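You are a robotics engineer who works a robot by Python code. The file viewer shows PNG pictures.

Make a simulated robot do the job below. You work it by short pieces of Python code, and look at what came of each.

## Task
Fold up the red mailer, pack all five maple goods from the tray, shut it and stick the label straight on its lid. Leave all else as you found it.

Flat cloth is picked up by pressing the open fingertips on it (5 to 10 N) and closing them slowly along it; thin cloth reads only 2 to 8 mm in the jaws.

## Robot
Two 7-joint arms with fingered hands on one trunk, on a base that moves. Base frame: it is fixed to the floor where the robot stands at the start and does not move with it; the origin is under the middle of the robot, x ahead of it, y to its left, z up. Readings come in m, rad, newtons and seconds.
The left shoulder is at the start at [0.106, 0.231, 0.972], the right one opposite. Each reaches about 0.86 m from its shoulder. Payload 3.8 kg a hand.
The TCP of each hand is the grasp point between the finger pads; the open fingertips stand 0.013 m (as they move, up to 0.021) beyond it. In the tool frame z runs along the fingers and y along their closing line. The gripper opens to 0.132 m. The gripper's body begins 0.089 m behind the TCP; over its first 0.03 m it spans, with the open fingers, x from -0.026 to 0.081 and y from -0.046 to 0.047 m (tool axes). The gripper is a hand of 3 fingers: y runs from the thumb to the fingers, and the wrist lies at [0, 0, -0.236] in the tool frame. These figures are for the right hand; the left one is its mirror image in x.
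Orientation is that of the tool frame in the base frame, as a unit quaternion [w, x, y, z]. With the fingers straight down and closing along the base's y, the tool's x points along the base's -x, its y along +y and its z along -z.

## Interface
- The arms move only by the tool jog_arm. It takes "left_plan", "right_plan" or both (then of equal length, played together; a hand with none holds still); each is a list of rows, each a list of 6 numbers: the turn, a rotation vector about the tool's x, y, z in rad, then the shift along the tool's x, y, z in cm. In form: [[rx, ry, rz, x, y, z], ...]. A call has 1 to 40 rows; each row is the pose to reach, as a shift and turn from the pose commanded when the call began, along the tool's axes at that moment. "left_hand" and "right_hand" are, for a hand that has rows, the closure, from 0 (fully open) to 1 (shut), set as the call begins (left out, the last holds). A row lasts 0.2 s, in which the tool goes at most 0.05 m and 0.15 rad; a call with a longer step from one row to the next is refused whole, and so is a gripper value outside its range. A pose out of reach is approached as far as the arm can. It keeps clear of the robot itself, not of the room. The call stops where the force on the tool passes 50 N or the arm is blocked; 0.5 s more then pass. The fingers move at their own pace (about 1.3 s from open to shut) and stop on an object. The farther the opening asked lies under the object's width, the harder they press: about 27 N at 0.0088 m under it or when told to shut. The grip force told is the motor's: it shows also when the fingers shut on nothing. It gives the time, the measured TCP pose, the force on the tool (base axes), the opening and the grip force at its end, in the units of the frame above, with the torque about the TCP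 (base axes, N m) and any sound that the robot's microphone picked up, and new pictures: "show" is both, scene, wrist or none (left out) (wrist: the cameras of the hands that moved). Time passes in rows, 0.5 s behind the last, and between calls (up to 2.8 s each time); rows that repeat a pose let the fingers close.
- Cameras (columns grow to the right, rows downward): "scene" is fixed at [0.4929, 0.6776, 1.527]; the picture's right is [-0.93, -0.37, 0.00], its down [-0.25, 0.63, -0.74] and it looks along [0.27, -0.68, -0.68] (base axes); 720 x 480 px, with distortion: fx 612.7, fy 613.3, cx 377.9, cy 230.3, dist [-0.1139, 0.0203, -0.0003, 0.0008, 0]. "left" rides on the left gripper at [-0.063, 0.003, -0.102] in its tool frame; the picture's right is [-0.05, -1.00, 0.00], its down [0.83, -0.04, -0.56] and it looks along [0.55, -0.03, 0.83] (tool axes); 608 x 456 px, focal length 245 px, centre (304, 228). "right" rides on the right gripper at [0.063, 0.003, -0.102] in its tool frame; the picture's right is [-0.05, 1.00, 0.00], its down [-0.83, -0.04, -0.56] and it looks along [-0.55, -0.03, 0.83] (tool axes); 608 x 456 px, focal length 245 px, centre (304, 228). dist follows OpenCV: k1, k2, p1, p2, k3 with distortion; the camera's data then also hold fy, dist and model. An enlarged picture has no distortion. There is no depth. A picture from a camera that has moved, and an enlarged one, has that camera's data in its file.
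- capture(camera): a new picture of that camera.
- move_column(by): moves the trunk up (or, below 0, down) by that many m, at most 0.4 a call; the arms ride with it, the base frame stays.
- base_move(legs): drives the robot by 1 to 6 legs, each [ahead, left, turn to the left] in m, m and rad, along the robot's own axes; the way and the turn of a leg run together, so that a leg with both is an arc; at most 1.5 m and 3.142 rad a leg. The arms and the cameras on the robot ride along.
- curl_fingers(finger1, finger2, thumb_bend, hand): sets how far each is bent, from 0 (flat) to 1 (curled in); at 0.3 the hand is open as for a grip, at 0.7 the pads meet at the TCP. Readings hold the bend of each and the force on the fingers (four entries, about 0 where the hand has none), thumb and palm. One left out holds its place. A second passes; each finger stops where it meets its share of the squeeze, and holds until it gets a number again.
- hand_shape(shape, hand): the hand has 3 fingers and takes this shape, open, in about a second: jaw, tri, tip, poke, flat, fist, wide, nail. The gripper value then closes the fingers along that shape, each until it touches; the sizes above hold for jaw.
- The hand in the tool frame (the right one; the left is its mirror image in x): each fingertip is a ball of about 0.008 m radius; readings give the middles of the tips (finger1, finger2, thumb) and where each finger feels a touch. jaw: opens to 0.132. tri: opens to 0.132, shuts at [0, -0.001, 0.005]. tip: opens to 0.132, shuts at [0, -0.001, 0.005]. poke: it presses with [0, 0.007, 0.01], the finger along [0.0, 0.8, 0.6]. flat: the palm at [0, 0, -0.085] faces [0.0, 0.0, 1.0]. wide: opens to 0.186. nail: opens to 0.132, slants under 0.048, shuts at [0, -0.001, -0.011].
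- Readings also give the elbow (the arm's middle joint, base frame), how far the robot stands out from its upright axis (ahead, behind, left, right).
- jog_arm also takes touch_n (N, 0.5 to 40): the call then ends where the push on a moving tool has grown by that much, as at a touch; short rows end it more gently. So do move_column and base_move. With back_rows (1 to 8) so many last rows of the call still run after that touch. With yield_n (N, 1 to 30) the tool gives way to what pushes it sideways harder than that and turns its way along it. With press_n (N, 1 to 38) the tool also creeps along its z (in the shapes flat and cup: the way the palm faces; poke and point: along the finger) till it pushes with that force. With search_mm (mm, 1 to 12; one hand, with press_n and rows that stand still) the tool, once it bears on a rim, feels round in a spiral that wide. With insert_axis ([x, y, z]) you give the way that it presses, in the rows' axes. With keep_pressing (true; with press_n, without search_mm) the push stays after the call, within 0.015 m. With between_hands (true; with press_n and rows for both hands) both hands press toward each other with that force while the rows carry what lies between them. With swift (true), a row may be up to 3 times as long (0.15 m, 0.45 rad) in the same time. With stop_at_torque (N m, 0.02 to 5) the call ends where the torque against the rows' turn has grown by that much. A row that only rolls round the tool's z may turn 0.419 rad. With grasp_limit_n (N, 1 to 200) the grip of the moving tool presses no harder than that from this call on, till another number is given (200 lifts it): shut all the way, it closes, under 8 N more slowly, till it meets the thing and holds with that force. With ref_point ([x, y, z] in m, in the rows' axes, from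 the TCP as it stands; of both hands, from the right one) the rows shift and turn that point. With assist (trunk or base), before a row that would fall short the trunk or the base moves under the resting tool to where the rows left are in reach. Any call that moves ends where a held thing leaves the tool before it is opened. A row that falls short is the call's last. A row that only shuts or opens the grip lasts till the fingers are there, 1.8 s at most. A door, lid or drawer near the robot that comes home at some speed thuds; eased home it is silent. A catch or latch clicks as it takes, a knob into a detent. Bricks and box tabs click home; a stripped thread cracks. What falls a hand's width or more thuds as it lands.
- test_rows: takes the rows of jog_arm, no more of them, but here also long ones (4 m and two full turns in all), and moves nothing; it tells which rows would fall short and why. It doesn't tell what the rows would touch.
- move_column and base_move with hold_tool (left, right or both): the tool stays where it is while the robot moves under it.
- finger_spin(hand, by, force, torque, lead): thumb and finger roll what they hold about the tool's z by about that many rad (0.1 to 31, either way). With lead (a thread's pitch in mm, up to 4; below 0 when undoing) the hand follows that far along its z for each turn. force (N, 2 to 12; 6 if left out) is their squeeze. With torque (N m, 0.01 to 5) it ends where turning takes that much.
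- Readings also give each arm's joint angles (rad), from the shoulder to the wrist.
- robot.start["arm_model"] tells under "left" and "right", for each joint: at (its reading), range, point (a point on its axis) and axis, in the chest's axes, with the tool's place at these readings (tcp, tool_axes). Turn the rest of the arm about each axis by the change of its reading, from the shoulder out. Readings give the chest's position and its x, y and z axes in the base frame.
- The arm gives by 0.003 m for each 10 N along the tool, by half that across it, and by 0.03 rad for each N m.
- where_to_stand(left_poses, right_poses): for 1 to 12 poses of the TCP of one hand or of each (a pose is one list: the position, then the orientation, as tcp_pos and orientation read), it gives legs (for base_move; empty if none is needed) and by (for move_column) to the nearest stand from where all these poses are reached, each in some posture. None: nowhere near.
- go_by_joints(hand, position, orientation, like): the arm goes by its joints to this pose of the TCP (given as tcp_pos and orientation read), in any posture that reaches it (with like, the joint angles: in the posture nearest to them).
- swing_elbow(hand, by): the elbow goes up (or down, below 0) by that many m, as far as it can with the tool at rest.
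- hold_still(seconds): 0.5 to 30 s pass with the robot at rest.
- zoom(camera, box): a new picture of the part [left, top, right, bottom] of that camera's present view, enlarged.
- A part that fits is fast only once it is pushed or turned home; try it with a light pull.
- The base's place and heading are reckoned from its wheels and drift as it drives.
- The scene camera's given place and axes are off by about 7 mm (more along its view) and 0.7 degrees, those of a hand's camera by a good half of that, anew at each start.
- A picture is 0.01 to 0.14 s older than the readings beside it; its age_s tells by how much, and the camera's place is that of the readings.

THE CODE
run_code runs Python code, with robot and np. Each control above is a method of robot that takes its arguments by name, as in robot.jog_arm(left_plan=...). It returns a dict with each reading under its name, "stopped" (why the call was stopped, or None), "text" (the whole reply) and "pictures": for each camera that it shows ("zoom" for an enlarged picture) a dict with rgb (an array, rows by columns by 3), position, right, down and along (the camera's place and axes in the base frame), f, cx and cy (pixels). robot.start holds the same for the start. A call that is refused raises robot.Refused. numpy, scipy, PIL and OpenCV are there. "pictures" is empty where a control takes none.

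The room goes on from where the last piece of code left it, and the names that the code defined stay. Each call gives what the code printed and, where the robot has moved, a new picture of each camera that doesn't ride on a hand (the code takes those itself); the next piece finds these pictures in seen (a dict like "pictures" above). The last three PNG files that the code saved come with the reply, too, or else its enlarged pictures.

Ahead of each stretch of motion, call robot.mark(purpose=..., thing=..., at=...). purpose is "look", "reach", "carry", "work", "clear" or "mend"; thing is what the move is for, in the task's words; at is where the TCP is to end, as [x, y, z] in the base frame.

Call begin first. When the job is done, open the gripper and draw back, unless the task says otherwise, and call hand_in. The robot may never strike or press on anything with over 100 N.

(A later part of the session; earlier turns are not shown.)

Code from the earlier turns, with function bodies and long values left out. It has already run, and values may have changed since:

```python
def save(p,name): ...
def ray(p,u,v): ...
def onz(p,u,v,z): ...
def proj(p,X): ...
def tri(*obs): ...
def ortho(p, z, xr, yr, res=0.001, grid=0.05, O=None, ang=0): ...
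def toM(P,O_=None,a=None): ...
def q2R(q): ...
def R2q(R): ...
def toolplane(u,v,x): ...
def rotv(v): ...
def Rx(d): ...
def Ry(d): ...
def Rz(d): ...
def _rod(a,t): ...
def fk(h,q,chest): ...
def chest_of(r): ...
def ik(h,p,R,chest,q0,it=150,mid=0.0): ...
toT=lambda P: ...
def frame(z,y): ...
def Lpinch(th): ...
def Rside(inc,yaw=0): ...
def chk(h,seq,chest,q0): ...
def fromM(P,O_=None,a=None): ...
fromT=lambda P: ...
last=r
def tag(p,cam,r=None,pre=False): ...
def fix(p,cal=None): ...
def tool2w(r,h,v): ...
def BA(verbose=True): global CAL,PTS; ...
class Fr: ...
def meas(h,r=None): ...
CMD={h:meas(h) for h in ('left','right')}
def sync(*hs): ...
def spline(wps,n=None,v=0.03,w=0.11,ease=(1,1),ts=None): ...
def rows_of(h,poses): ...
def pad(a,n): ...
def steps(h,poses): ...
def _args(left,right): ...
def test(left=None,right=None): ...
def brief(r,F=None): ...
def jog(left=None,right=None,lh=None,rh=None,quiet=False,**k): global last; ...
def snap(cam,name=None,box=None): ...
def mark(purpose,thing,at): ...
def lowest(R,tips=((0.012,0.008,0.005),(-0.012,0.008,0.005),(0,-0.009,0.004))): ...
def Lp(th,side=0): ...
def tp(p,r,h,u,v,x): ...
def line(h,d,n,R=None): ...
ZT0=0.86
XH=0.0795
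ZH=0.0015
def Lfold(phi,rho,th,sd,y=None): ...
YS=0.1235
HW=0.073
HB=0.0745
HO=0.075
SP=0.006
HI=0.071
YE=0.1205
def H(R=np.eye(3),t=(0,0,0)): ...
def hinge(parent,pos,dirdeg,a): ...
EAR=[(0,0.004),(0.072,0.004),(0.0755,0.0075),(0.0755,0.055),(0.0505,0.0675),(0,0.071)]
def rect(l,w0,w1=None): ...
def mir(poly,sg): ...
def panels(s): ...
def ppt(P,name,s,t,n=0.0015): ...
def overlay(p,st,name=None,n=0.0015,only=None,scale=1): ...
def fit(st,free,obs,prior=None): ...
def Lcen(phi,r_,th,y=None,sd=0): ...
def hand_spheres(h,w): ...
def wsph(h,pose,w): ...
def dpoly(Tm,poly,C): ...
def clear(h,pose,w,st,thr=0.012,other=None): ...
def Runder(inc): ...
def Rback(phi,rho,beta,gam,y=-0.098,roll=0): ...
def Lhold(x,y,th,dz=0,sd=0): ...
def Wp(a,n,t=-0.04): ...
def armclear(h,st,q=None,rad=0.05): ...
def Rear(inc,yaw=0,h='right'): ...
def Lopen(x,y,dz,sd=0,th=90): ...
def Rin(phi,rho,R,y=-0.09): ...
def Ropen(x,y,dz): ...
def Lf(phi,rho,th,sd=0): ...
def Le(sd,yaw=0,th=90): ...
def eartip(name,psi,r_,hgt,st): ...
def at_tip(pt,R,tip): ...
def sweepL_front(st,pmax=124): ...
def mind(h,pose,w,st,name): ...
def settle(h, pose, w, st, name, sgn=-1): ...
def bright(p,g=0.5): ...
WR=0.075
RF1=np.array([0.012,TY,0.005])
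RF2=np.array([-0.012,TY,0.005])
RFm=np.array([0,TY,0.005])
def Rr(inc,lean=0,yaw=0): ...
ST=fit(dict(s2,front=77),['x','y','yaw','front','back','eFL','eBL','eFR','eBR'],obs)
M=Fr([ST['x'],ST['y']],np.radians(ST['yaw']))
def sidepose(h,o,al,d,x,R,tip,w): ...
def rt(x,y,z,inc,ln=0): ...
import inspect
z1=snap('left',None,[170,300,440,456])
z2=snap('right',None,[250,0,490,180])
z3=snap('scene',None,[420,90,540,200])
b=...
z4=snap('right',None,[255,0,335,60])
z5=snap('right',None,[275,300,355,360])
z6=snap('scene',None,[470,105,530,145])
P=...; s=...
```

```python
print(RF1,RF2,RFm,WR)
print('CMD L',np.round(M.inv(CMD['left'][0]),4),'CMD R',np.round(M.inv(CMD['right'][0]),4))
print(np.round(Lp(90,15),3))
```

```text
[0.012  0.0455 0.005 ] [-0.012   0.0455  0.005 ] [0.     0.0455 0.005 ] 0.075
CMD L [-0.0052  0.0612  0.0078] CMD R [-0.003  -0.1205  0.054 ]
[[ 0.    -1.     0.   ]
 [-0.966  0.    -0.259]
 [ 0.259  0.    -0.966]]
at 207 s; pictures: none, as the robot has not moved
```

```python
ST.update(oR=90,sR=39,iR=81)
def Lf(x,y,z,sd,w): return at_tip(M.p([x,y,z]),Lp(90,sd),np.array([0,w/2+0.008,0.005]))
w=0.05
p0=CMD['left']
wps=[p0,Lopen(-0.006,0.058,0.035,3),Lf(-0.066,0.03,0.092,10,0.09),Lf(-0.100,0.005,0.10,14,0.07),Lf(-0.112,-0.008,0.080,15,0.06),Lf(-0.109,-0.012,0.058,15,w)]
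Lrows=spline(wps,n=14)
rm=meas('right')
for i,x in enumerate(Lrows):
    print(i,np.round(M.inv(x[0]),3),clear('left',x,0.09,ST,0.008,other=(rm,0.078)),'|',clear('left',x,0.05,ST,0.008,other=(rm,0.078)))
e=Lf(-0.089,-0.012,0.058,15,w); print(clear('left',e,0.05,dict(ST,front=90),0.008,other=(rm,0.078)))
test(left=Lrows+[e])
```

```text
0 [-0.005  0.061  0.015] [('base', 'f1_tip', -1), ('table', 'f1_tip', 2)] | [('base', 'f1_tip', -1), ('table', 'f1_tip', 2)]
1 [-0.005  0.061  0.026] [] | []
2 [-0.006  0.059  0.042] [] | []
3 [-0.006  0.056  0.059] [] | []
4 [-0.008  0.048  0.077] [] | []
5 [-0.011  0.037  0.091] [] | []
6 [-0.015  0.028  0.098] [] | []
7 [-0.03   0.02   0.102] [] | []
8 [-0.048  0.011  0.104] [] | []
9 [-0.062  0.003  0.103] [] | []
10 [-0.072 -0.005  0.09 ] [] | [('front', 'f1_tip', 5)]
11 [-0.075 -0.008  0.078] [] | [('front', 'f1_tip', 4)]
12 [-0.076 -0.01   0.069] [] | [('front', 'f2_tip', 5)]
13 [-0.076 -0.011  0.063] [] | [('front', 'f2_tip', 6)]
[('front', 'f2_tip', 0)]
left 15 rows, max step 0.020 m 0.039 rad
every row is in reach
left fingertips at the last pose, as now bent (base frame): [[0.568, -0.129, 0.914], [0.568, -0.152, 0.92], [0.674, -0.142, 0.917]]
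at 207 s; pictures: scene
```

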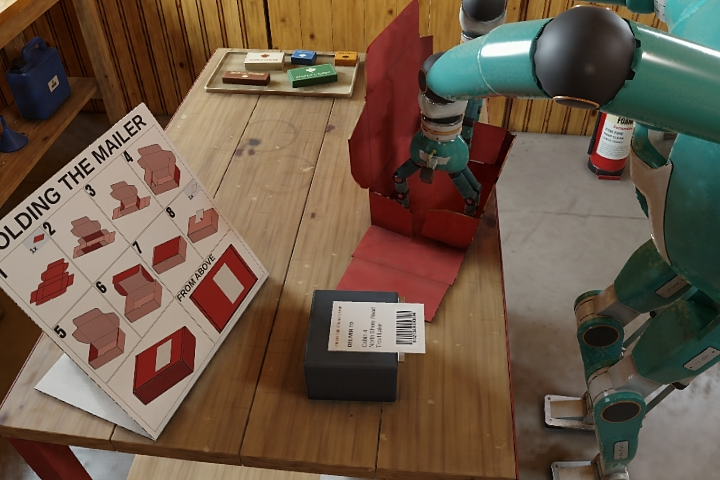

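```python
w=0.095
wps=[CMD['left'],Lopen(-0.006,0.058,0.035,3),Lf(-0.067,0.035,0.088,9,w),Lf(-0.095,0.012,0.099,13,w),Lf(-0.111,-0.003,0.082,15,w),Lf(-0.108,-0.008,0.058,15,w)]
Lrows=spline(wps,n=11)
for i,x in enumerate(Lrows): print(i,np.round(M.inv(x[0]),3),clear('left',x,w,ST,0.008,other=(rm,0.078)))
e=Lf(-0.089,-0.008,0.058,15,w); print('end',clear('left',e,w,dict(ST,front=90),0.008,other=(rm,0.078)))
pr,Rr0=CMD['right']
Rrows=[(pr,Rr0)]*7+[(pr+np.array([0,0,0.0065*k/4]),Rr0) for k in (1,2,3,4)]
ok=all(not [c for c in clear('left',x,w,ST,0.004,other=(rm,0.078)) if c[0]!='HAND' or c[-1]<12] for x in Lrows[1:])
print(ok)
if ok:
    mark('reach','mailer front wall',Lrows[-1][0])
    r=jog(Lrows,Rrows,lh=1-w/0.132)
    print(r['right_finger forces'],r['left_finger forces'])
    pR=snap('right','a_right.png'); pL=snap('left','a_left.png')
```

```text
0 [-0.005  0.061  0.017] [('base', 'f1_tip', 1), ('table', 'f1_tip', 4)]
1 [-0.005  0.06   0.032] []
2 [-0.006  0.058  0.051] []
3 [-0.007  0.051  0.071] []
4 [-0.01   0.04   0.089] []
5 [-0.018  0.029  0.098] []
6 [-0.035  0.016  0.104] []
7 [-0.05   0.004  0.098] []
8 [-0.055 -0.003  0.083] [('front', 'f1_tip', 7)]
9 [-0.054 -0.006  0.07 ] [('front', 'f2_tip', 6)]
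10 [-0.053 -0.007  0.063] [('front', 'f2_d', 4)]
end [('front', 'f1_tip', 0)]
True
t 210.8 stopped: None []
  left at [-0.054  -0.0061  0.0626] z [-0.   -0.25 -0.97] off cmd mm [-1.5  0.7 -0.2] F [0.  0.  0.3] T [ 0.01 -0.01 -0.02] w 0.0944 g 0.1 q [ 2.19  0.88 -1.86  1.94 -1.12  0.89  0.96]
  right at [-0.0049 -0.1219  0.0637] z [ 0.    0.01 -1.  ] off cmd mm [-1.9 -1.4  3.2] F [-0.3  0.3  0.5] T [0.05 0.03 0.  ] w 0.0754 g 0.0 q [ 1.51  0.9  -0.99  2.02  1.5  -1.73  0.15]
  >> ["left joints allow a turn about the tool's z of: [4.014, -2.967]", "right joints allow a turn about the tool's z of: [2.793, -3.142]"]
[0.6, 0.1, 0.0, 0.0, 0.1, 0.1] [0.0, 0.1, 0.1, 0.0, 0.1, 0.0]
at 211 s; pictures: scene, a_right.png, a_left.png
```

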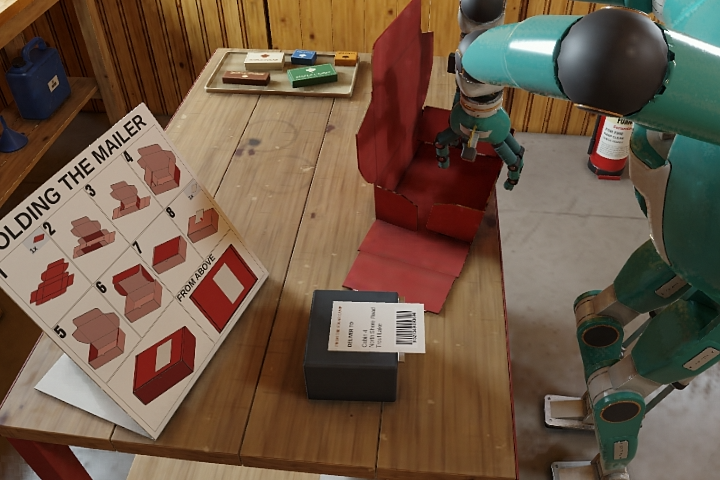

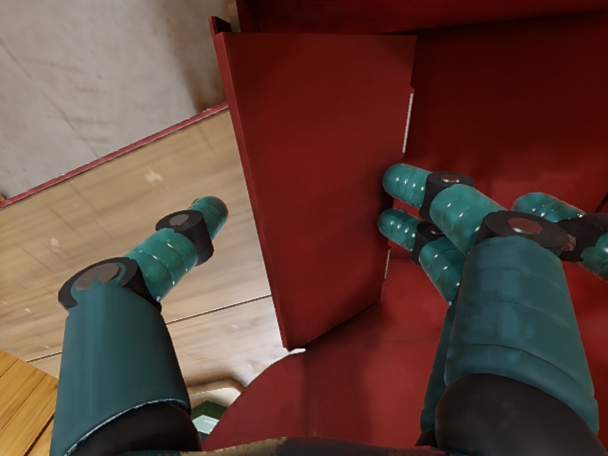

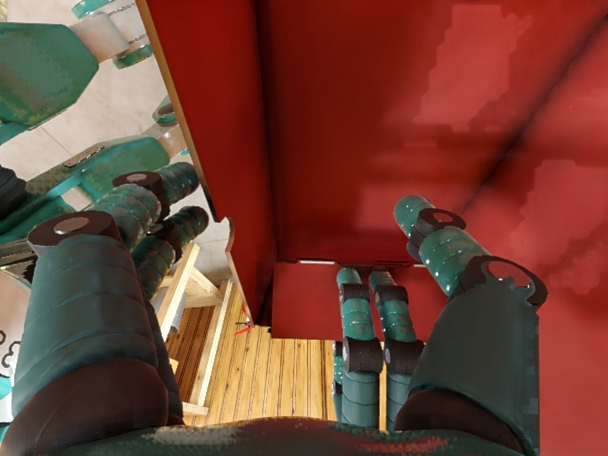

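```python
pS=snap('scene')
zs=snap('scene',None,[330,130,550,330]); save(bright(zs,0.65),'z1.png')
zr=snap('right',None,[170,0,490,380]); save(bright(zr,0.6),'z2.png')
zl=snap('left',None,[170,170,490,410]); save(bright(zl,0.55),'z3.png')
print(zs['rgb'].shape,zr['rgb'].shape,zl['rgb'].shape)
```

```text
(482, 720, 3) (456, 608, 3) (456, 608, 3)
at 211 s; pictures: z1.png, z2.png, z3.png
```

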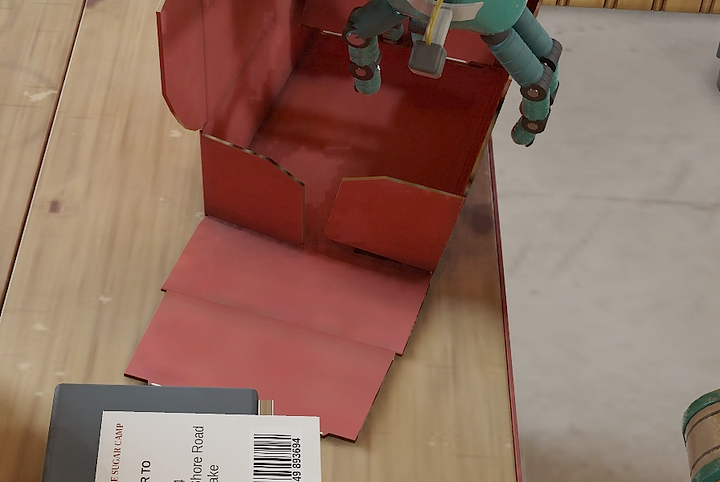

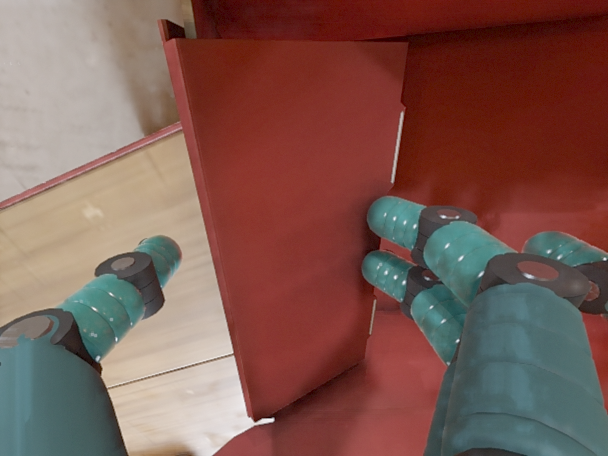

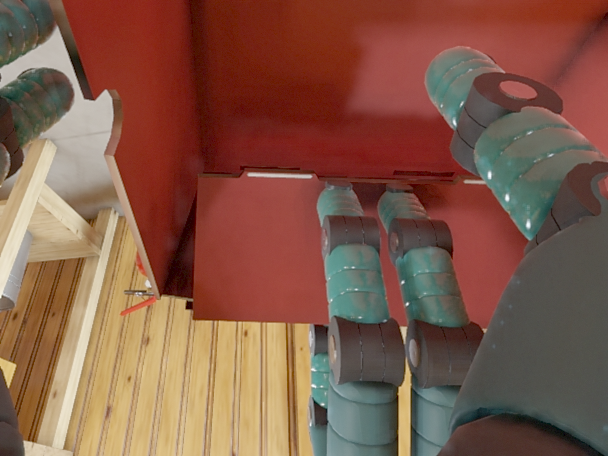

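```python
obs=[(zs,161,290,'oL',HO,-0.0808,0.0015),(zs,402,354,'oL',HO,0.0808,0.0015),(zs,124,375,'iL',HI,-0.0737,0.0015),(zs,355,439,'iL',HI,0.0737,0.0015),
(zs,205,216,'oL',0,-0.0808,0.0015),(zs,431,275,'oL',0,0.0808,0.0015),(zs,464,197,'front',HW,-0.1218,0),
(zr,177,39,'iR',0,-0.077,-0.0015),(zr,407,42,'iR',HI,-0.0737,-0.0015),(zr,253,419,'iR',0,0.077,-0.0015),(zr,365,356,'iR',HI,0.0737,-0.0015),(zr,163,20,'oR',HO,-0.0808,0),
(zl,198,176,'iR',HI,-0.0737,-0.0015),(zl,194,319,'iR',0,-0.077,-0.0015),(zl,158,295,'front',HW,0.1218,0)]
s=fit(ST,['x','y','yaw','oR','sR','iR','front'],obs)
overlay(bright(zs,0.65),s,'z1.png',n=0); overlay(bright(zr,0.6),s,'z2.png',n=0,only=['iR','sR','oR','front','eFR','base']); overlay(bright(zl,0.55),s,'z3.png',n=0,only=['iR','sR','oR','front','eFR','base','slot'])
print(M.inv(np.array([s['x'],s['y'],ZT0])))
```

```text
{'x': 0.6788, 'y': -0.1472, 'yaw': 0.3, 'oR': 88.9, 'sR': 35.1, 'iR': 84.2, 'front': 79.7} res mm [-0.  -1.1  0.1 -0.1 -0.  -1.1  0.3  0.8 -1.7  0.6  1.   0.5 -0.2  0.  -0.1 -0.2  0.   0.3  2.2  3.7 -0.8  2.4 -0.5  0.5 -1.1 -0.5 -2.4 -0.6 -0.3  0.5]
[ 0.0017 -0.0172  0.    ]
at 211 s; pictures: z1.png, z2.png, z3.png
```

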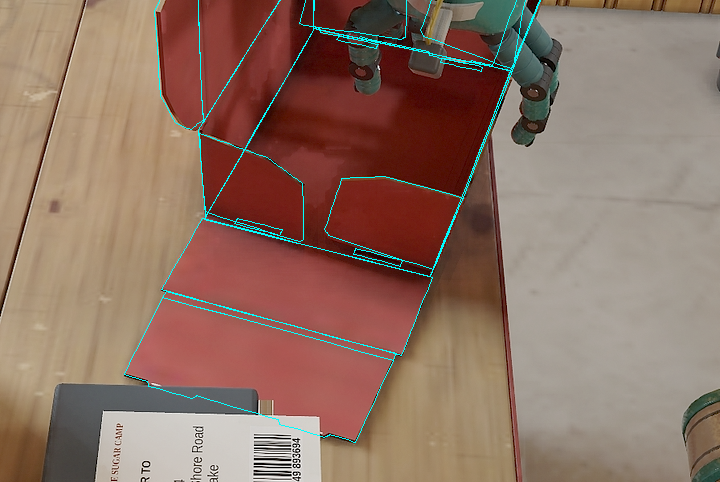

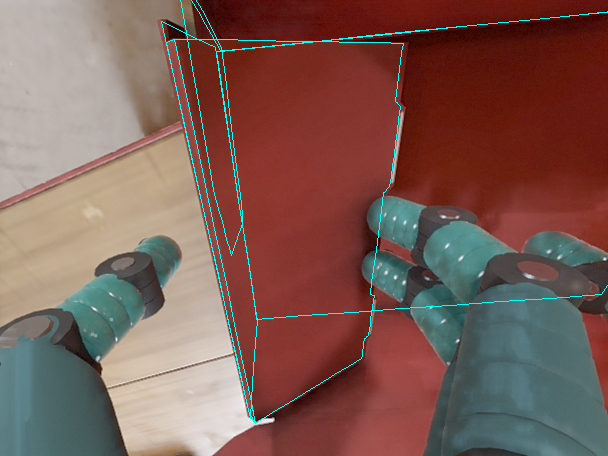

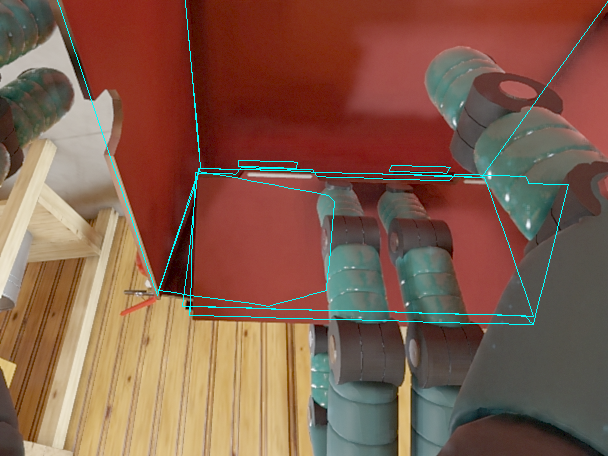

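```python
ST.update(s); M=Fr([ST['x'],ST['y']],np.radians(ST['yaw']) if abs(M.a)<0.1 else ST['yaw'])
print(M.a, M.O)
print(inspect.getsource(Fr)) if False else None
print(last['left_fingertips'],last['left_bend'])
tipT=np.array(last['left_fingertips'][2]); tipF=np.mean(last['left_fingertips'][:2],0)
print(np.round(Lp(106,10),3))
rm=meas('right')
for th in (102,106,110):
    R=Lp(th,10)
    # thumb ball on the floor
    for xt in (0.0,0.005,0.01):
        ps=at_tip(M.p([xt,0.02,0.003+0.008]),R,tipT)
        print(th,xt,'finger',np.round(M.inv(ps[0]+ps[1]@tipF),4),clear('left',ps,0.095,ST,0.012,other=(rm,0.075)))
```

```text
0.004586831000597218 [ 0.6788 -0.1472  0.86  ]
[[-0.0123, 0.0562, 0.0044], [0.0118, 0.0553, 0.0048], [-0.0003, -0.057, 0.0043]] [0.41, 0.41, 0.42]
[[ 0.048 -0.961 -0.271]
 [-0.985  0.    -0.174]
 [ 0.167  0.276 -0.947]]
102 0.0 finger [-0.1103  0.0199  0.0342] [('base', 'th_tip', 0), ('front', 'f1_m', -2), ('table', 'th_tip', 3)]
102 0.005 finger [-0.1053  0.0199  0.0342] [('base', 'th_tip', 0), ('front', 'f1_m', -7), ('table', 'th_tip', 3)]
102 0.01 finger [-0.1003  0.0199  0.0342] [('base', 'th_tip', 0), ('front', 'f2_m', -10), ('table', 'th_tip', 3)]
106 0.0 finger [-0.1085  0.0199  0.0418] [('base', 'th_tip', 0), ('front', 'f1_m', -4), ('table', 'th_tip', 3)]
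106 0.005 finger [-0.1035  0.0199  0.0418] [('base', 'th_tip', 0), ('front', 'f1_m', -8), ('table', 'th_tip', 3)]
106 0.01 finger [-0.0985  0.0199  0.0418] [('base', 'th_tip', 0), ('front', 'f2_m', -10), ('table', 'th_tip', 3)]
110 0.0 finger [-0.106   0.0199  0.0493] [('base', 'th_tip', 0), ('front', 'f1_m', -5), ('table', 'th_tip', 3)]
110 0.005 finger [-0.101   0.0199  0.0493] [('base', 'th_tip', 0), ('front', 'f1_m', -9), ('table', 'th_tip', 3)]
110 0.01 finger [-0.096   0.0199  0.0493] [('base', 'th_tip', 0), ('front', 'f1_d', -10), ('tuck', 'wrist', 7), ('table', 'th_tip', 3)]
at 211 s; pictures: none, as the robot has not moved
```

```python
R=Lp(104,10)
land=at_tip(M.p([-0.007,0.022,0.011]),R,tipT)
pres=(land[0]+[0,0,-0.006],land[1])
midp=at_tip(M.p([-0.005,0.016,0.035]),Lp(97,12),tipT)
Lrows=spline([CMD['left'],midp,land,pres],n=8)
for i,x in enumerate(Lrows): print(i,np.round(M.inv(x[0]),3),clear('left',x,0.095,ST,0.008,other=(rm,0.075)))
for wf in (0.08,0.07,0.06,0.05,0.04,0.03):
    out=[]
    for fr in (80,84,88,90,92):
        C,r_,N=wsph('left',land,wf); idx=[i for i,n in enumerate(N) if n.startswith('f')]
        Tm,poly=panels(dict(ST,front=fr))['front']; 
        loc=(np.linalg.inv(Tm)@np.c_[C[idx],np.ones(len(idx))].T).T
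        d=dpoly(Tm,poly,C[idx])*np.sign(-loc[:,2])-r_[idx]; i=np.argmin(np.where(loc[:,0]<0.095,d,1)); out.append((fr,N[idx[i]],round(1000*d[i],1)))
    print(wf,round(0.7-3.03*wf,3),out)
test(left=Lrows)
```

```text
0 [-0.056  0.012  0.06 ] []
1 [-0.058  0.014  0.056] []
2 [-0.06   0.015  0.05 ] []
3 [-0.061  0.017  0.045] []
4 [-0.061  0.02   0.04 ] []
5 [-0.061  0.022  0.034] [('base', 'th_tip', 7), ('front', 'f1_m', 6)]
6 [-0.061  0.022  0.028] [('base', 'th_tip', -1), ('front', 'f1_m', 3), ('table', 'th_tip', 2)]
7 [-0.061  0.022  0.023] [('base', 'th_tip', -6), ('front', 'f1_m', 2), ('table', 'th_tip', -3)]
0.08 0.458 [(80, 'f1_p', np.float64(-32.2)), (84, 'f1_m', np.float64(7.1)), (88, 'f1_p', np.float64(11.7)), (90, 'f1_p', np.float64(13.1)), (92, 'f1_p', np.float64(14.7))]
0.07 0.488 [(80, 'f1_p', np.float64(-31.9)), (84, 'f1_m', np.float64(6.2)), (88, 'f2_m', np.float64(11.0)), (90, 'f1_p', np.float64(12.8)), (92, 'f1_p', np.float64(14.4))]
0.06 0.518 [(80, 'f1_p', np.float64(-31.7)), (84, 'f2_m', np.float64(4.9)), (88, 'f2_tip', np.float64(8.5)), (90, 'f2_tip', np.float64(9.7)), (92, 'f2_tip', np.float64(10.9))]
0.05 0.548 [(80, 'f1_p', np.float64(-31.1)), (84, 'f2_tip', np.float64(1.3)), (88, 'f2_tip', np.float64(3.7)), (90, 'f2_tip', np.float64(4.9)), (92, 'f2_tip', np.float64(6.0))]
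0.04 0.579 [(80, 'f1_p', np.float64(-29.5)), (84, 'f2_tip', np.float64(-3.4)), (88, 'f2_tip', np.float64(-1.1)), (90, 'f2_tip', np.float64(0.0)), (92, 'f2_tip', np.float64(1.1))]
0.03 0.609 [(80, 'f2_p', np.float64(-32.2)), (84, 'f2_tip', np.float64(-8.0)), (88, 'f2_tip', np.float64(-5.9)), (90, 'f2_tip', np.float64(-4.8)), (92, 'f2_tip', np.float64(-3.8))]
left 8 rows, max step 0.006 m 0.043 rad
every row is in reach
left fingertips at the last pose, as now bent (base frame): [[0.561, -0.115, 0.889], [0.563, -0.138, 0.893], [0.671, -0.126, 0.865]]
at 211 s; pictures: scene
```

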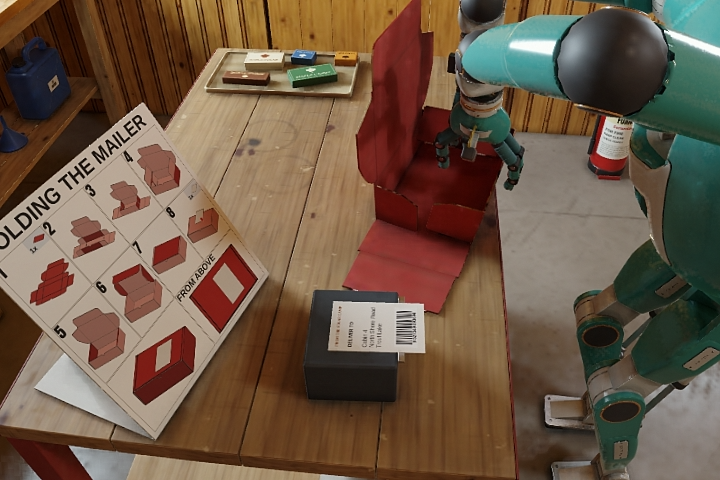

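```python
R=Lp(109,10)
land=at_tip(M.p([-0.010,0.022,0.011]),R,tipT)
pres=(land[0]+[0,0,-0.007],land[1])
midp=at_tip(M.p([-0.006,0.016,0.036]),Lp(100,12),tipT)
Lrows=spline([CMD['left'],midp,land,pres],n=7)
for i,x in enumerate(Lrows): print(i,np.round(M.inv(x[0]),3),clear('left',x,0.095,ST,0.008,other=(rm,0.075)))
print(steps('left',Lrows))
mark('reach','mailer floor and front wall',pres[0])
r=jog(Lrows)
print(r['left_finger forces'],r['left_fingertips'],r['left_bend'])
p,Rm=meas('left')
for t in r['left_fingertips']: print(np.round(M.inv(p+Rm@np.array(t)),4))
for wf in (0.05,0.045,0.04,0.035,0.03):
    C,r_,N=wsph('left',(p,Rm),wf); print(wf,round(0.7-3.03*wf,3),[(N[i],np.round(M.inv(C[i]),4)) for i in range(len(N)) if N[i] in('f1_tip','f2_tip')])
pL=snap('left','a_left.png')
```

```text
0 [-0.056  0.013  0.061] []
1 [-0.059  0.014  0.057] []
2 [-0.061  0.016  0.052] []
3 [-0.062  0.018  0.047] []
4 [-0.062  0.021  0.041] []
5 [-0.062  0.022  0.034] [('base', 'th_tip', 1), ('front', 'f1_m', 5), ('table', 'th_tip', 4)]
6 [-0.062  0.022  0.027] [('base', 'th_tip', -7), ('front', 'f1_m', 1), ('table', 'th_tip', -4)]
(np.float64(0.007518298346029174), 0.0640368105933231)
t 212.7 stopped: None []
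  left at [-0.0595  0.0215  0.0336] z [-0.29 -0.18 -0.94] off cmd mm [ 3. -1.  7.] F [ 0.4  1.4 17.2] T [ 0.13 -0.91  0.13] w 0.0938 g 0.0 q [ 2.08  0.73 -1.84  1.64 -0.91  1.18  0.81]
  right at [-0.0102 -0.1042  0.0614] z [ 0.    0.01 -1.  ] off cmd mm [-3.  -1.   0.9] F [0.3 0.6 1.5] T [ 0.03 -0.03  0.05] w 0.076 g 0.0 q [ 1.5   0.9  -0.99  2.02  1.5  -1.73  0.15]
  >> ["left joints allow a turn about the tool's z of: [4.014, -2.793]"]
[0.1, 0.1, 0.1, 0.1, 16.6, 0.1] [[-0.0123, 0.0562, 0.0044], [0.0118, 0.0553, 0.0048], [0.0004, -0.0539, 0.0041]] [0.41, 0.41, 0.42]
[-0.1151  0.0326  0.0442]
[-0.113   0.0088  0.0476]
[-0.0092  0.0205  0.0137]
0.05 0.548 [('f1_tip', array([-0.093 ,  0.0324,  0.0372])), ('f2_tip', array([-0.0917,  0.0088,  0.0412]))]
0.045 0.564 [('f1_tip', array([-0.0906,  0.0324,  0.0365])), ('f2_tip', array([-0.0893,  0.0088,  0.0405]))]
0.04 0.579 [('f1_tip', array([-0.0882,  0.0324,  0.0357])), ('f2_tip', array([-0.0869,  0.0088,  0.0397]))]
0.035 0.594 [('f1_tip', array([-0.0858,  0.0324,  0.035 ])), ('f2_tip', array([-0.0845,  0.0088,  0.039 ]))]
0.03 0.609 [('f1_tip', array([-0.0834,  0.0324,  0.0342])), ('f2_tip', array([-0.0821,  0.0088,  0.0382]))]
at 213 s; pictures: scene, a_left.png
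```

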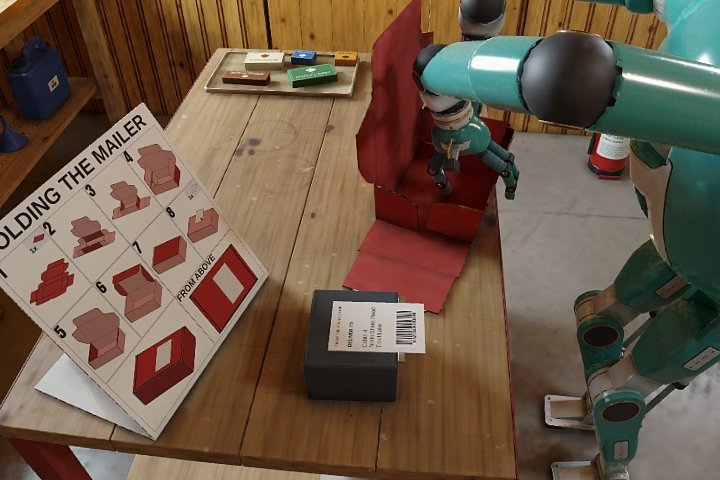

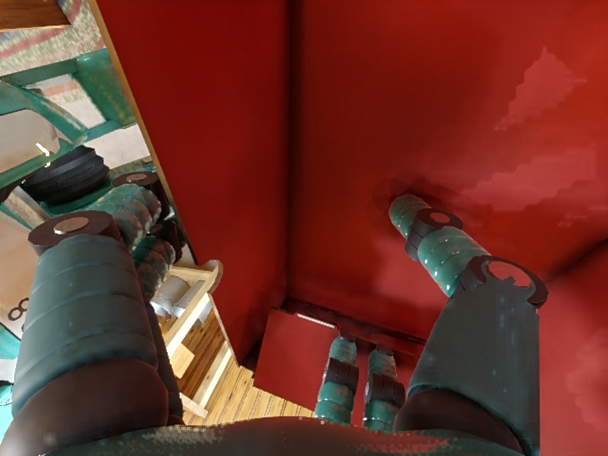

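```python
mark('work','mailer front wall',meas('left')[0])
r=robot.curl_fingers(finger1=0.572,finger2=0.568,hand='left'); last=r; brief(r)
print(r['left_finger forces'],r['left_fingertips'],r['left_bend'])
p,Rm=meas('left')
for t in r['left_fingertips']: print(np.round(M.inv(p+Rm@np.array(t)),4))
zs=snap('scene',None,[330,100,550,330]); 
zr=snap('right',None,[170,0,490,380]); 
s=dict(ST,front=90)
overlay(bright(zs,0.65),s,'z1.png',n=0); overlay(bright(zr,0.6),s,'z2.png',n=0,only=['iR','sR','oR','front','eFR','base'])
pL=snap('left'); overlay(bright(pL,0.6),s,'z3.png',n=0,only=['iR','sR','oR','front','eFR','base'])
```

```text
t 214.0 stopped: None []
  left at [-0.061   0.0219  0.0336] z [-0.29 -0.18 -0.94] off cmd mm [ 1.5 -0.6  7. ] F [-2.2  2.2 16.9] T [ 0.08 -0.81  0.07] w 0.0694 g 8.7 q [ 2.08  0.73 -1.84  1.65 -0.91  1.17  0.81]
  right at [-0.0097 -0.1046  0.0619] z [ 0.    0.01 -1.  ] off cmd mm [-2.5 -1.4  1.4] F [ 0.3 -0.1  1. ] T [-0.01 -0.03 -0.03] w 0.0754 g 0.1 q [ 1.5   0.9  -0.99  2.02  1.5  -1.73  0.15]
[0.0, 1.8, 0.1, 0.1, 15.8, 0.1] [[-0.0109, 0.0293, 0.0052], [0.0112, 0.0265, 0.0053], [-0.0006, -0.0554, 0.0036]] [0.57, 0.58, 0.44]
[-0.0911  0.0316  0.0356]
[-0.0872  0.0099  0.0384]
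[-0.0092  0.0219  0.0136]
at 214 s; pictures: scene, z1.png, z2.png, z3.png
```

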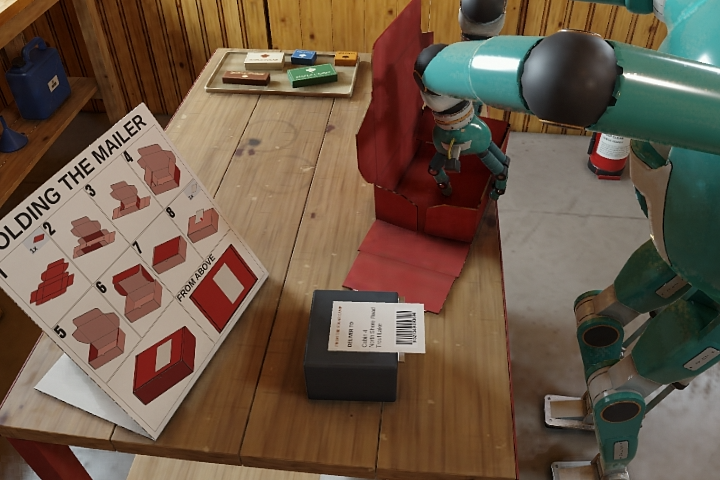

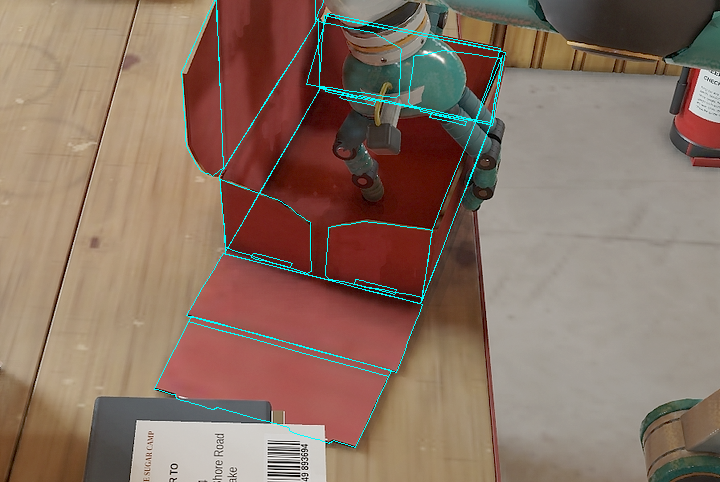

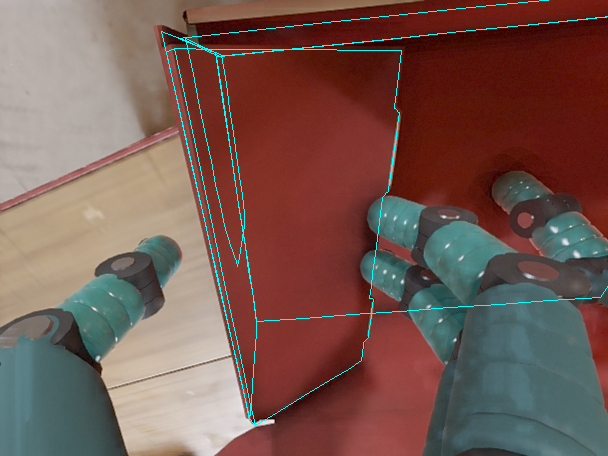

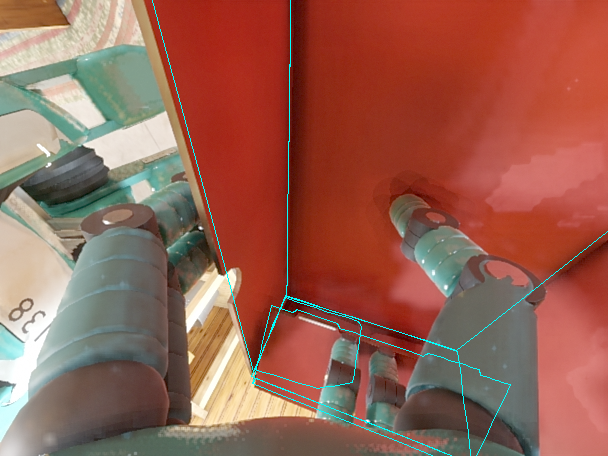

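```python
ST.update(front=88.5)
wps=[CMD['right'],M.P([-0.005,-0.1115,0.049],Rr(90)),M.P([-0.003,-0.1205,0.037],Rr(90))]
Rrows=spline(wps,n=6)
lm=meas('left')
for x in Rrows: print(np.round(M.inv(x[0]),4),clear('right',x,0.075,None,0.008,other=(lm,0.09)))
mark('work','mailer right inner wall',Rrows[-1][0])
r=jog(None,Rrows,touch_n=9)
print(r['right_finger forces'],r['left_finger forces'])
s=dict(ST,oR=90,sR=68,iR=76)
pR=snap('right'); overlay(bright(pR,0.6),s,'z2.png',n=0,only=['iR','sR','oR','front','base','slot'])
pL=snap('left'); overlay(bright(pL,0.6),s,'z3.png',n=0,only=['iR','sR','oR','front','base','slot'])
```

```text
[-0.0067 -0.1051  0.0578] []
[-0.0058 -0.1085  0.0531] []
[-0.0049 -0.112   0.0483] []
[-0.0041 -0.1155  0.0436] []
[-0.0033 -0.1188  0.0392] []
[-0.003  -0.1205  0.037 ] []
t 215.8 stopped: None []
  left at [-0.061   0.0219  0.0336] z [-0.29 -0.17 -0.94] off cmd mm [ 1.5 -0.6  7. ] F [-1.1  0.8 16.1] T [ 0.11 -0.84  0.1 ] w 0.0693 g 8.0 q [ 2.08  0.73 -1.84  1.65 -0.91  1.17  0.81]
  right at [-0.0058 -0.1214  0.0371] z [ 0.    0.02 -1.  ] off cmd mm [-2.8 -0.9  0.1] F [0.4 1.7 1. ] T [0.08 0.01 0.04] w 0.0763 g 0.1 q [ 1.44  0.95 -1.    2.04  1.45 -1.69  0.09]
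  >> ["right joints allow a turn about the tool's z of: [2.967, -2.967]"]
[0.5, 1.0, 0.0, 0.0, 0.0, 0.0] [0.0, 1.4, 0.0, 0.0, 15.5, 0.0]
at 216 s; pictures: scene, z2.png, z3.png
```

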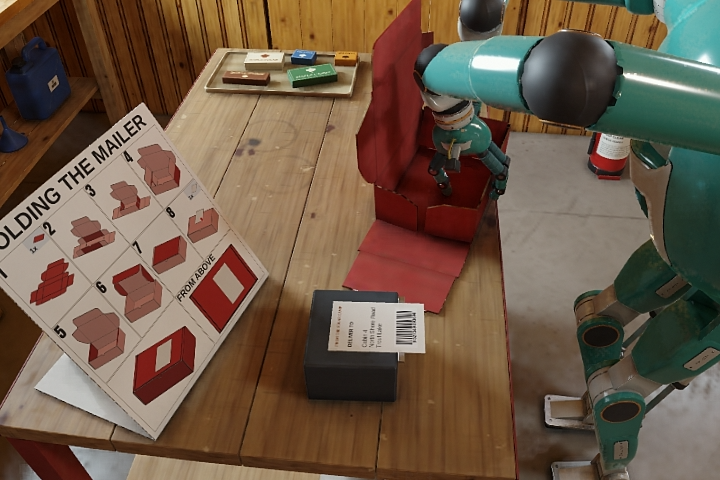

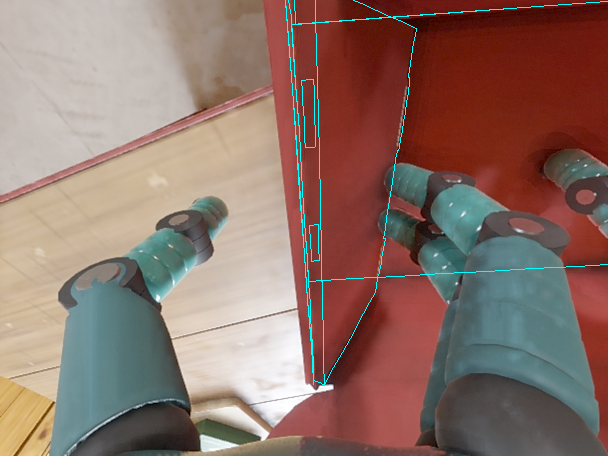

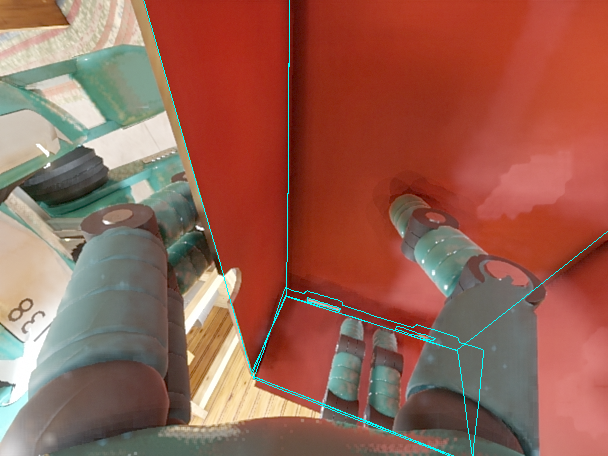

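```python
e=M.P([-0.001,-0.1200,0.032],Rr(90))
Rrows=spline([CMD['right'],e],n=3)+[e]*5
mark('work','mailer right inner wall tabs',e[0])
r=jog(None,Rrows,rh=1.0)
print(r['right_finger forces'],r['left_finger forces'],r['right_fingertips'])
s=dict(ST,oR=90,sR=90,iR=90)
pR=snap('right'); overlay(bright(pR,0.6),s,'z2.png',n=0,only=['iR','sR','oR','front','base','slot'])
zl=snap('left',None,[230,250,490,445]); save(bright(zl,0.55),'z3.png')
```

```text
t 218.6 stopped: None []
  left at [-0.0609  0.0219  0.0336] z [-0.29 -0.17 -0.94] off cmd mm [ 1.6 -0.6  7. ] F [-1.9  1.2 16.7] T [ 0.14 -0.84  0.1 ] w 0.0693 g 8.3 q [ 2.08  0.73 -1.84  1.65 -0.91  1.17  0.81]
  right at [-0.0027 -0.1221  0.0346] z [ 0.    0.01 -1.  ] off cmd mm [-1.7 -2.1  2.6] F [-0.4 -1.4  0.5] T [0.   0.01 0.05] w 0.0389 g 24.5 q [ 1.44  0.95 -1.    2.03  1.44 -1.68  0.08]
  >> ["right joints allow a turn about the tool's z of: [2.967, -2.967]"]
[0.6, 0.7, 0.0, 0.0, 2.9, 0.0] [0.0, 1.4, 0.1, 0.0, 15.6, 0.0] [[0.0115, 0.0477, 0.0047], [-0.0123, 0.0482, 0.0046], [0.0004, -0.0096, 0.0053]]
at 219 s; pictures: scene, z2.png, z3.png
```

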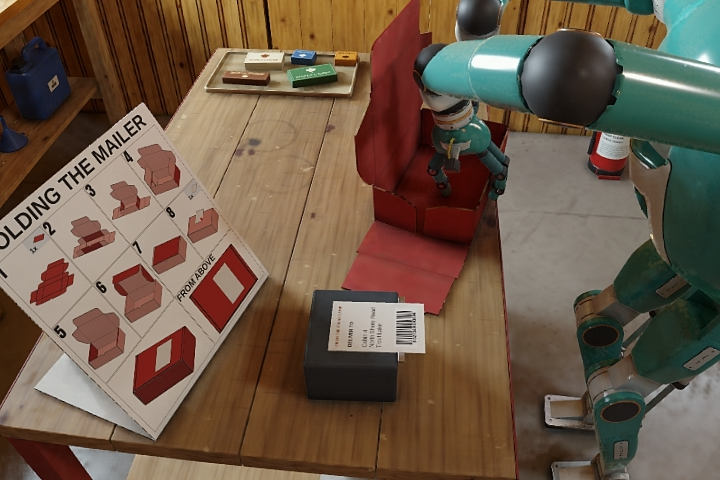

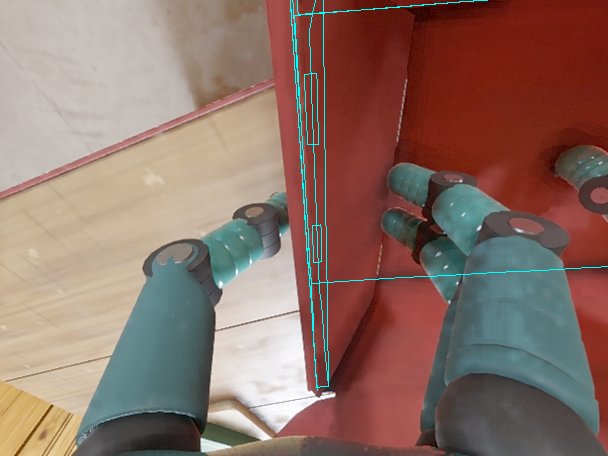

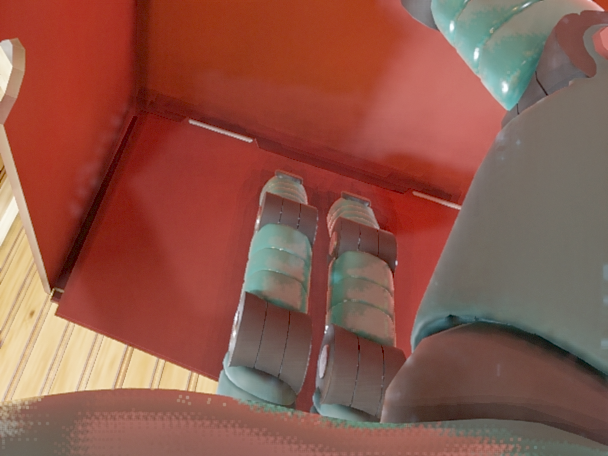

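```python
c=robot.capture(camera='right'); print(c['text'][:600])
pR=snap('right'); save(bright(pR,0.6),'z2.png')
zl=snap('left',None,[230,250,490,445]); save(bright(zl,0.55),'z3.png')
```

```text
taken
at 219 s; pictures: z2.png, z3.png
```

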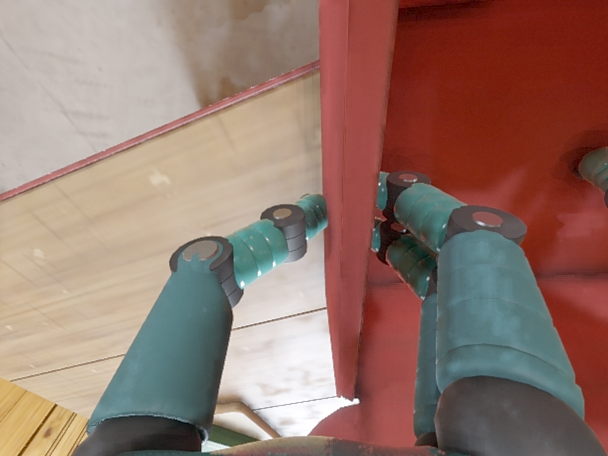

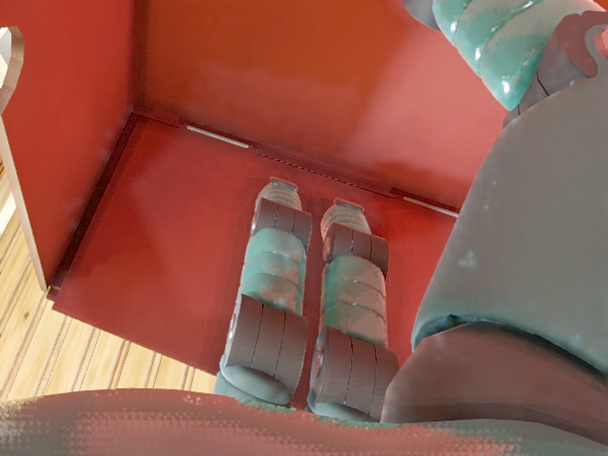

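```python
r=robot.hold_still(seconds=0.5); last=r; brief(r); print([l for l in r['text'].split('\n') if not l.startswith(('left_','right_'))])
print(r['right_finger forces'],r['right_fingertips'])
p,Rm=meas('right')
for t in r['right_fingertips']: print(np.round(M.inv(p+Rm@np.array(t)),4))
zl=snap('left',None,[280,280,380,355]); save(bright(zl,0.5),'z3.png')
s=dict(ST,oR=90,sR=90,iR=90)
overlay(bright(zl,0.5),s,'z1.png',n=0.0015,only=['iR','base','slot'])
pR=snap('right'); overlay(bright(pR,0.6),s,'z2.png',n=0,only=['iR','sR','oR','front','base','slot'])
```

```text
t 219.9 stopped: None []
  left at [-0.06    0.0238  0.0335] z [-0.29 -0.17 -0.94] off cmd mm [2.5 1.3 6.9] F [ 0.3  6.5 16. ] T [ 0.3  -0.81  0.35] w 0.0695 g 8.5 q [ 2.09  0.73 -1.84  1.65 -0.91  1.17  0.83]
  right at [-0.0024 -0.1266  0.0303] z [ 0.  0. -1.] off cmd mm [-1.4 -6.6 -1.7] F [  0.3 -10.7   0.4] T [-0.09  0.03  0.01] w 0.0128 g 27.1 q [ 1.43  0.95 -1.01  2.03  1.44 -1.69  0.07]
['time_s: 219.9', 'trunk travel left (down, up): [-0.439, 0.042]', 'robot x, y, heading: [0.2412, -0.2742, 0.301]', 'stands out: [0.543, 0.28, 0.367, 0.479]', 'chest position: [0.2529, -0.2691, 1.1439]', 'chest axes: [[0.9126, 0.2791, -0.2989], [-0.2923, 0.9563, 0.0005], [0.286, 0.0869, 0.9543]]']
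[5.4, 6.1, 0.1, 0.1, 22.7, 0.1] [[0.0121, 0.0245, 0.0042], [-0.0123, 0.0246, 0.0037], [0.0002, 0.0047, 0.0005]]
[-0.0144 -0.1021  0.0262]
[ 0.01   -0.102   0.0267]
[-0.0026 -0.1219  0.0298]
at 220 s; pictures: scene, z3.png, z1.png, z2.png
```

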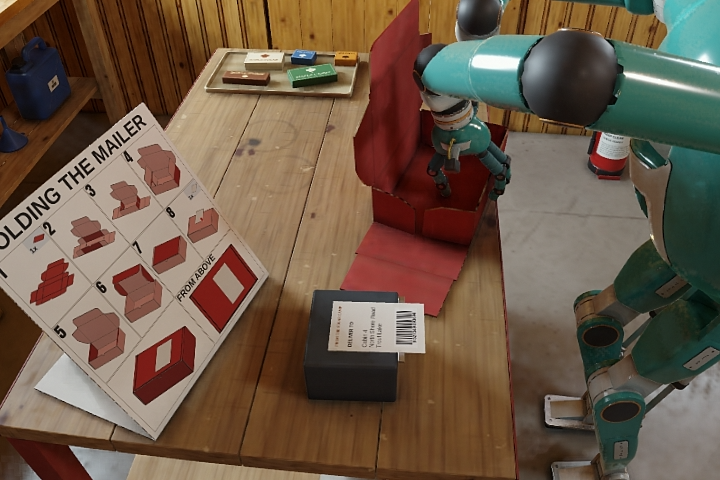

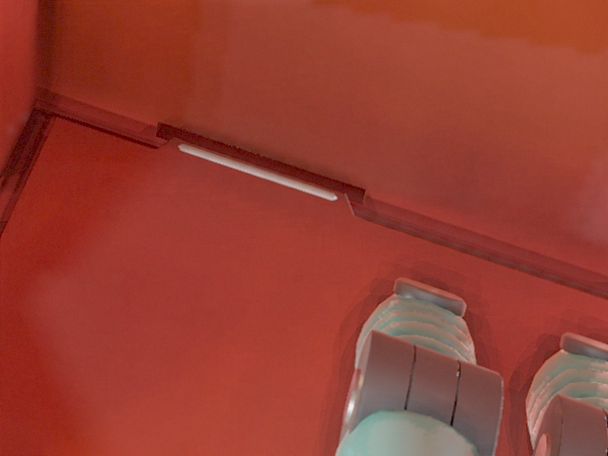

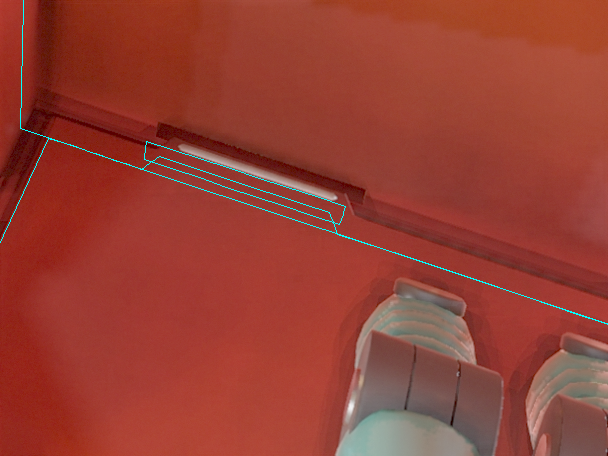

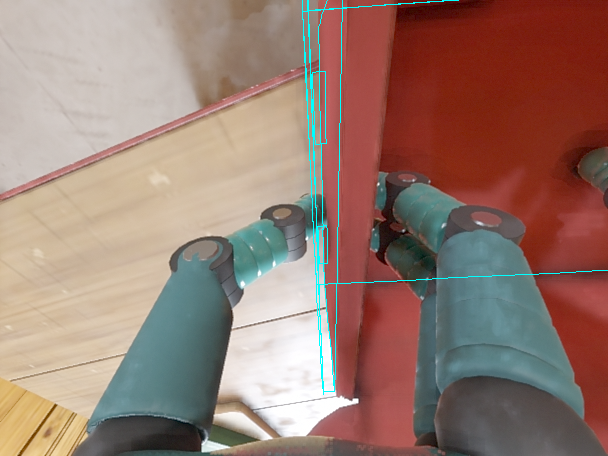

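```python
zs=snap('scene',None,[330,130,550,330]); save(bright(zs,0.65),'z1.png')
zl2=snap('left',None,[380,310,460,370]); save(bright(zl2,0.5),'z2.png')
zl3=snap('left',None,[295,288,345,326]); save(bright(zl3,0.5),'z3.png')
q=fix(zl)
for uv in ((158,123),(366,191),(36,101)): print(uv,np.round(M.inv(onz(q,*uv,ZT0+0.003)),4))
for z in (0.003,0.005,0.007):
  for uv in ((171,139),(346,194)): print(z,uv,np.round(M.inv(onz(q,*uv,ZT0+z)),4))
for z in (0.004,0.006,0.008):
  for uv in ((157,147),(354,215),(55,115),(600,298)): print(z,uv,np.round(M.inv(onz(q,*uv,ZT0+z)),4))
```

```text
(158, 123) [-0.0569 -0.1085  0.003 ]
(366, 191) [-0.0239 -0.1085  0.003 ]
(36, 101) [-0.077  -0.1136  0.003 ]
0.003 (171, 139) [-0.0545 -0.1118  0.003 ]
0.003 (346, 194) [-0.0265 -0.1111  0.003 ]
0.005 (171, 139) [-0.0542 -0.1083  0.005 ]
0.005 (346, 194) [-0.0267 -0.1077  0.005 ]
0.007 (171, 139) [-0.0539 -0.1048  0.007 ]
0.007 (346, 194) [-0.0268 -0.1042  0.007 ]
0.004 (157, 147) [-0.0563 -0.1137  0.004 ]
0.004 (354, 215) [-0.0245 -0.1146  0.004 ]
0.004 (55, 115) [-0.0734 -0.1142  0.004 ]
0.004 (600, 298) [ 0.0132 -0.1151  0.004 ]
0.006 (157, 147) [-0.056  -0.1101  0.006 ]
0.006 (354, 215) [-0.0247 -0.111   0.006 ]
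0.006 (55, 115) [-0.0727 -0.1106  0.006 ]
0.006 (600, 298) [ 0.0124 -0.1115  0.006 ]
0.008 (157, 147) [-0.0556 -0.1066  0.008 ]
0.008 (354, 215) [-0.0249 -0.1074  0.008 ]
0.008 (55, 115) [-0.0721 -0.107   0.008 ]
0.008 (600, 298) [ 0.0116 -0.108   0.008 ]
at 220 s; pictures: z1.png, z2.png, z3.png
```

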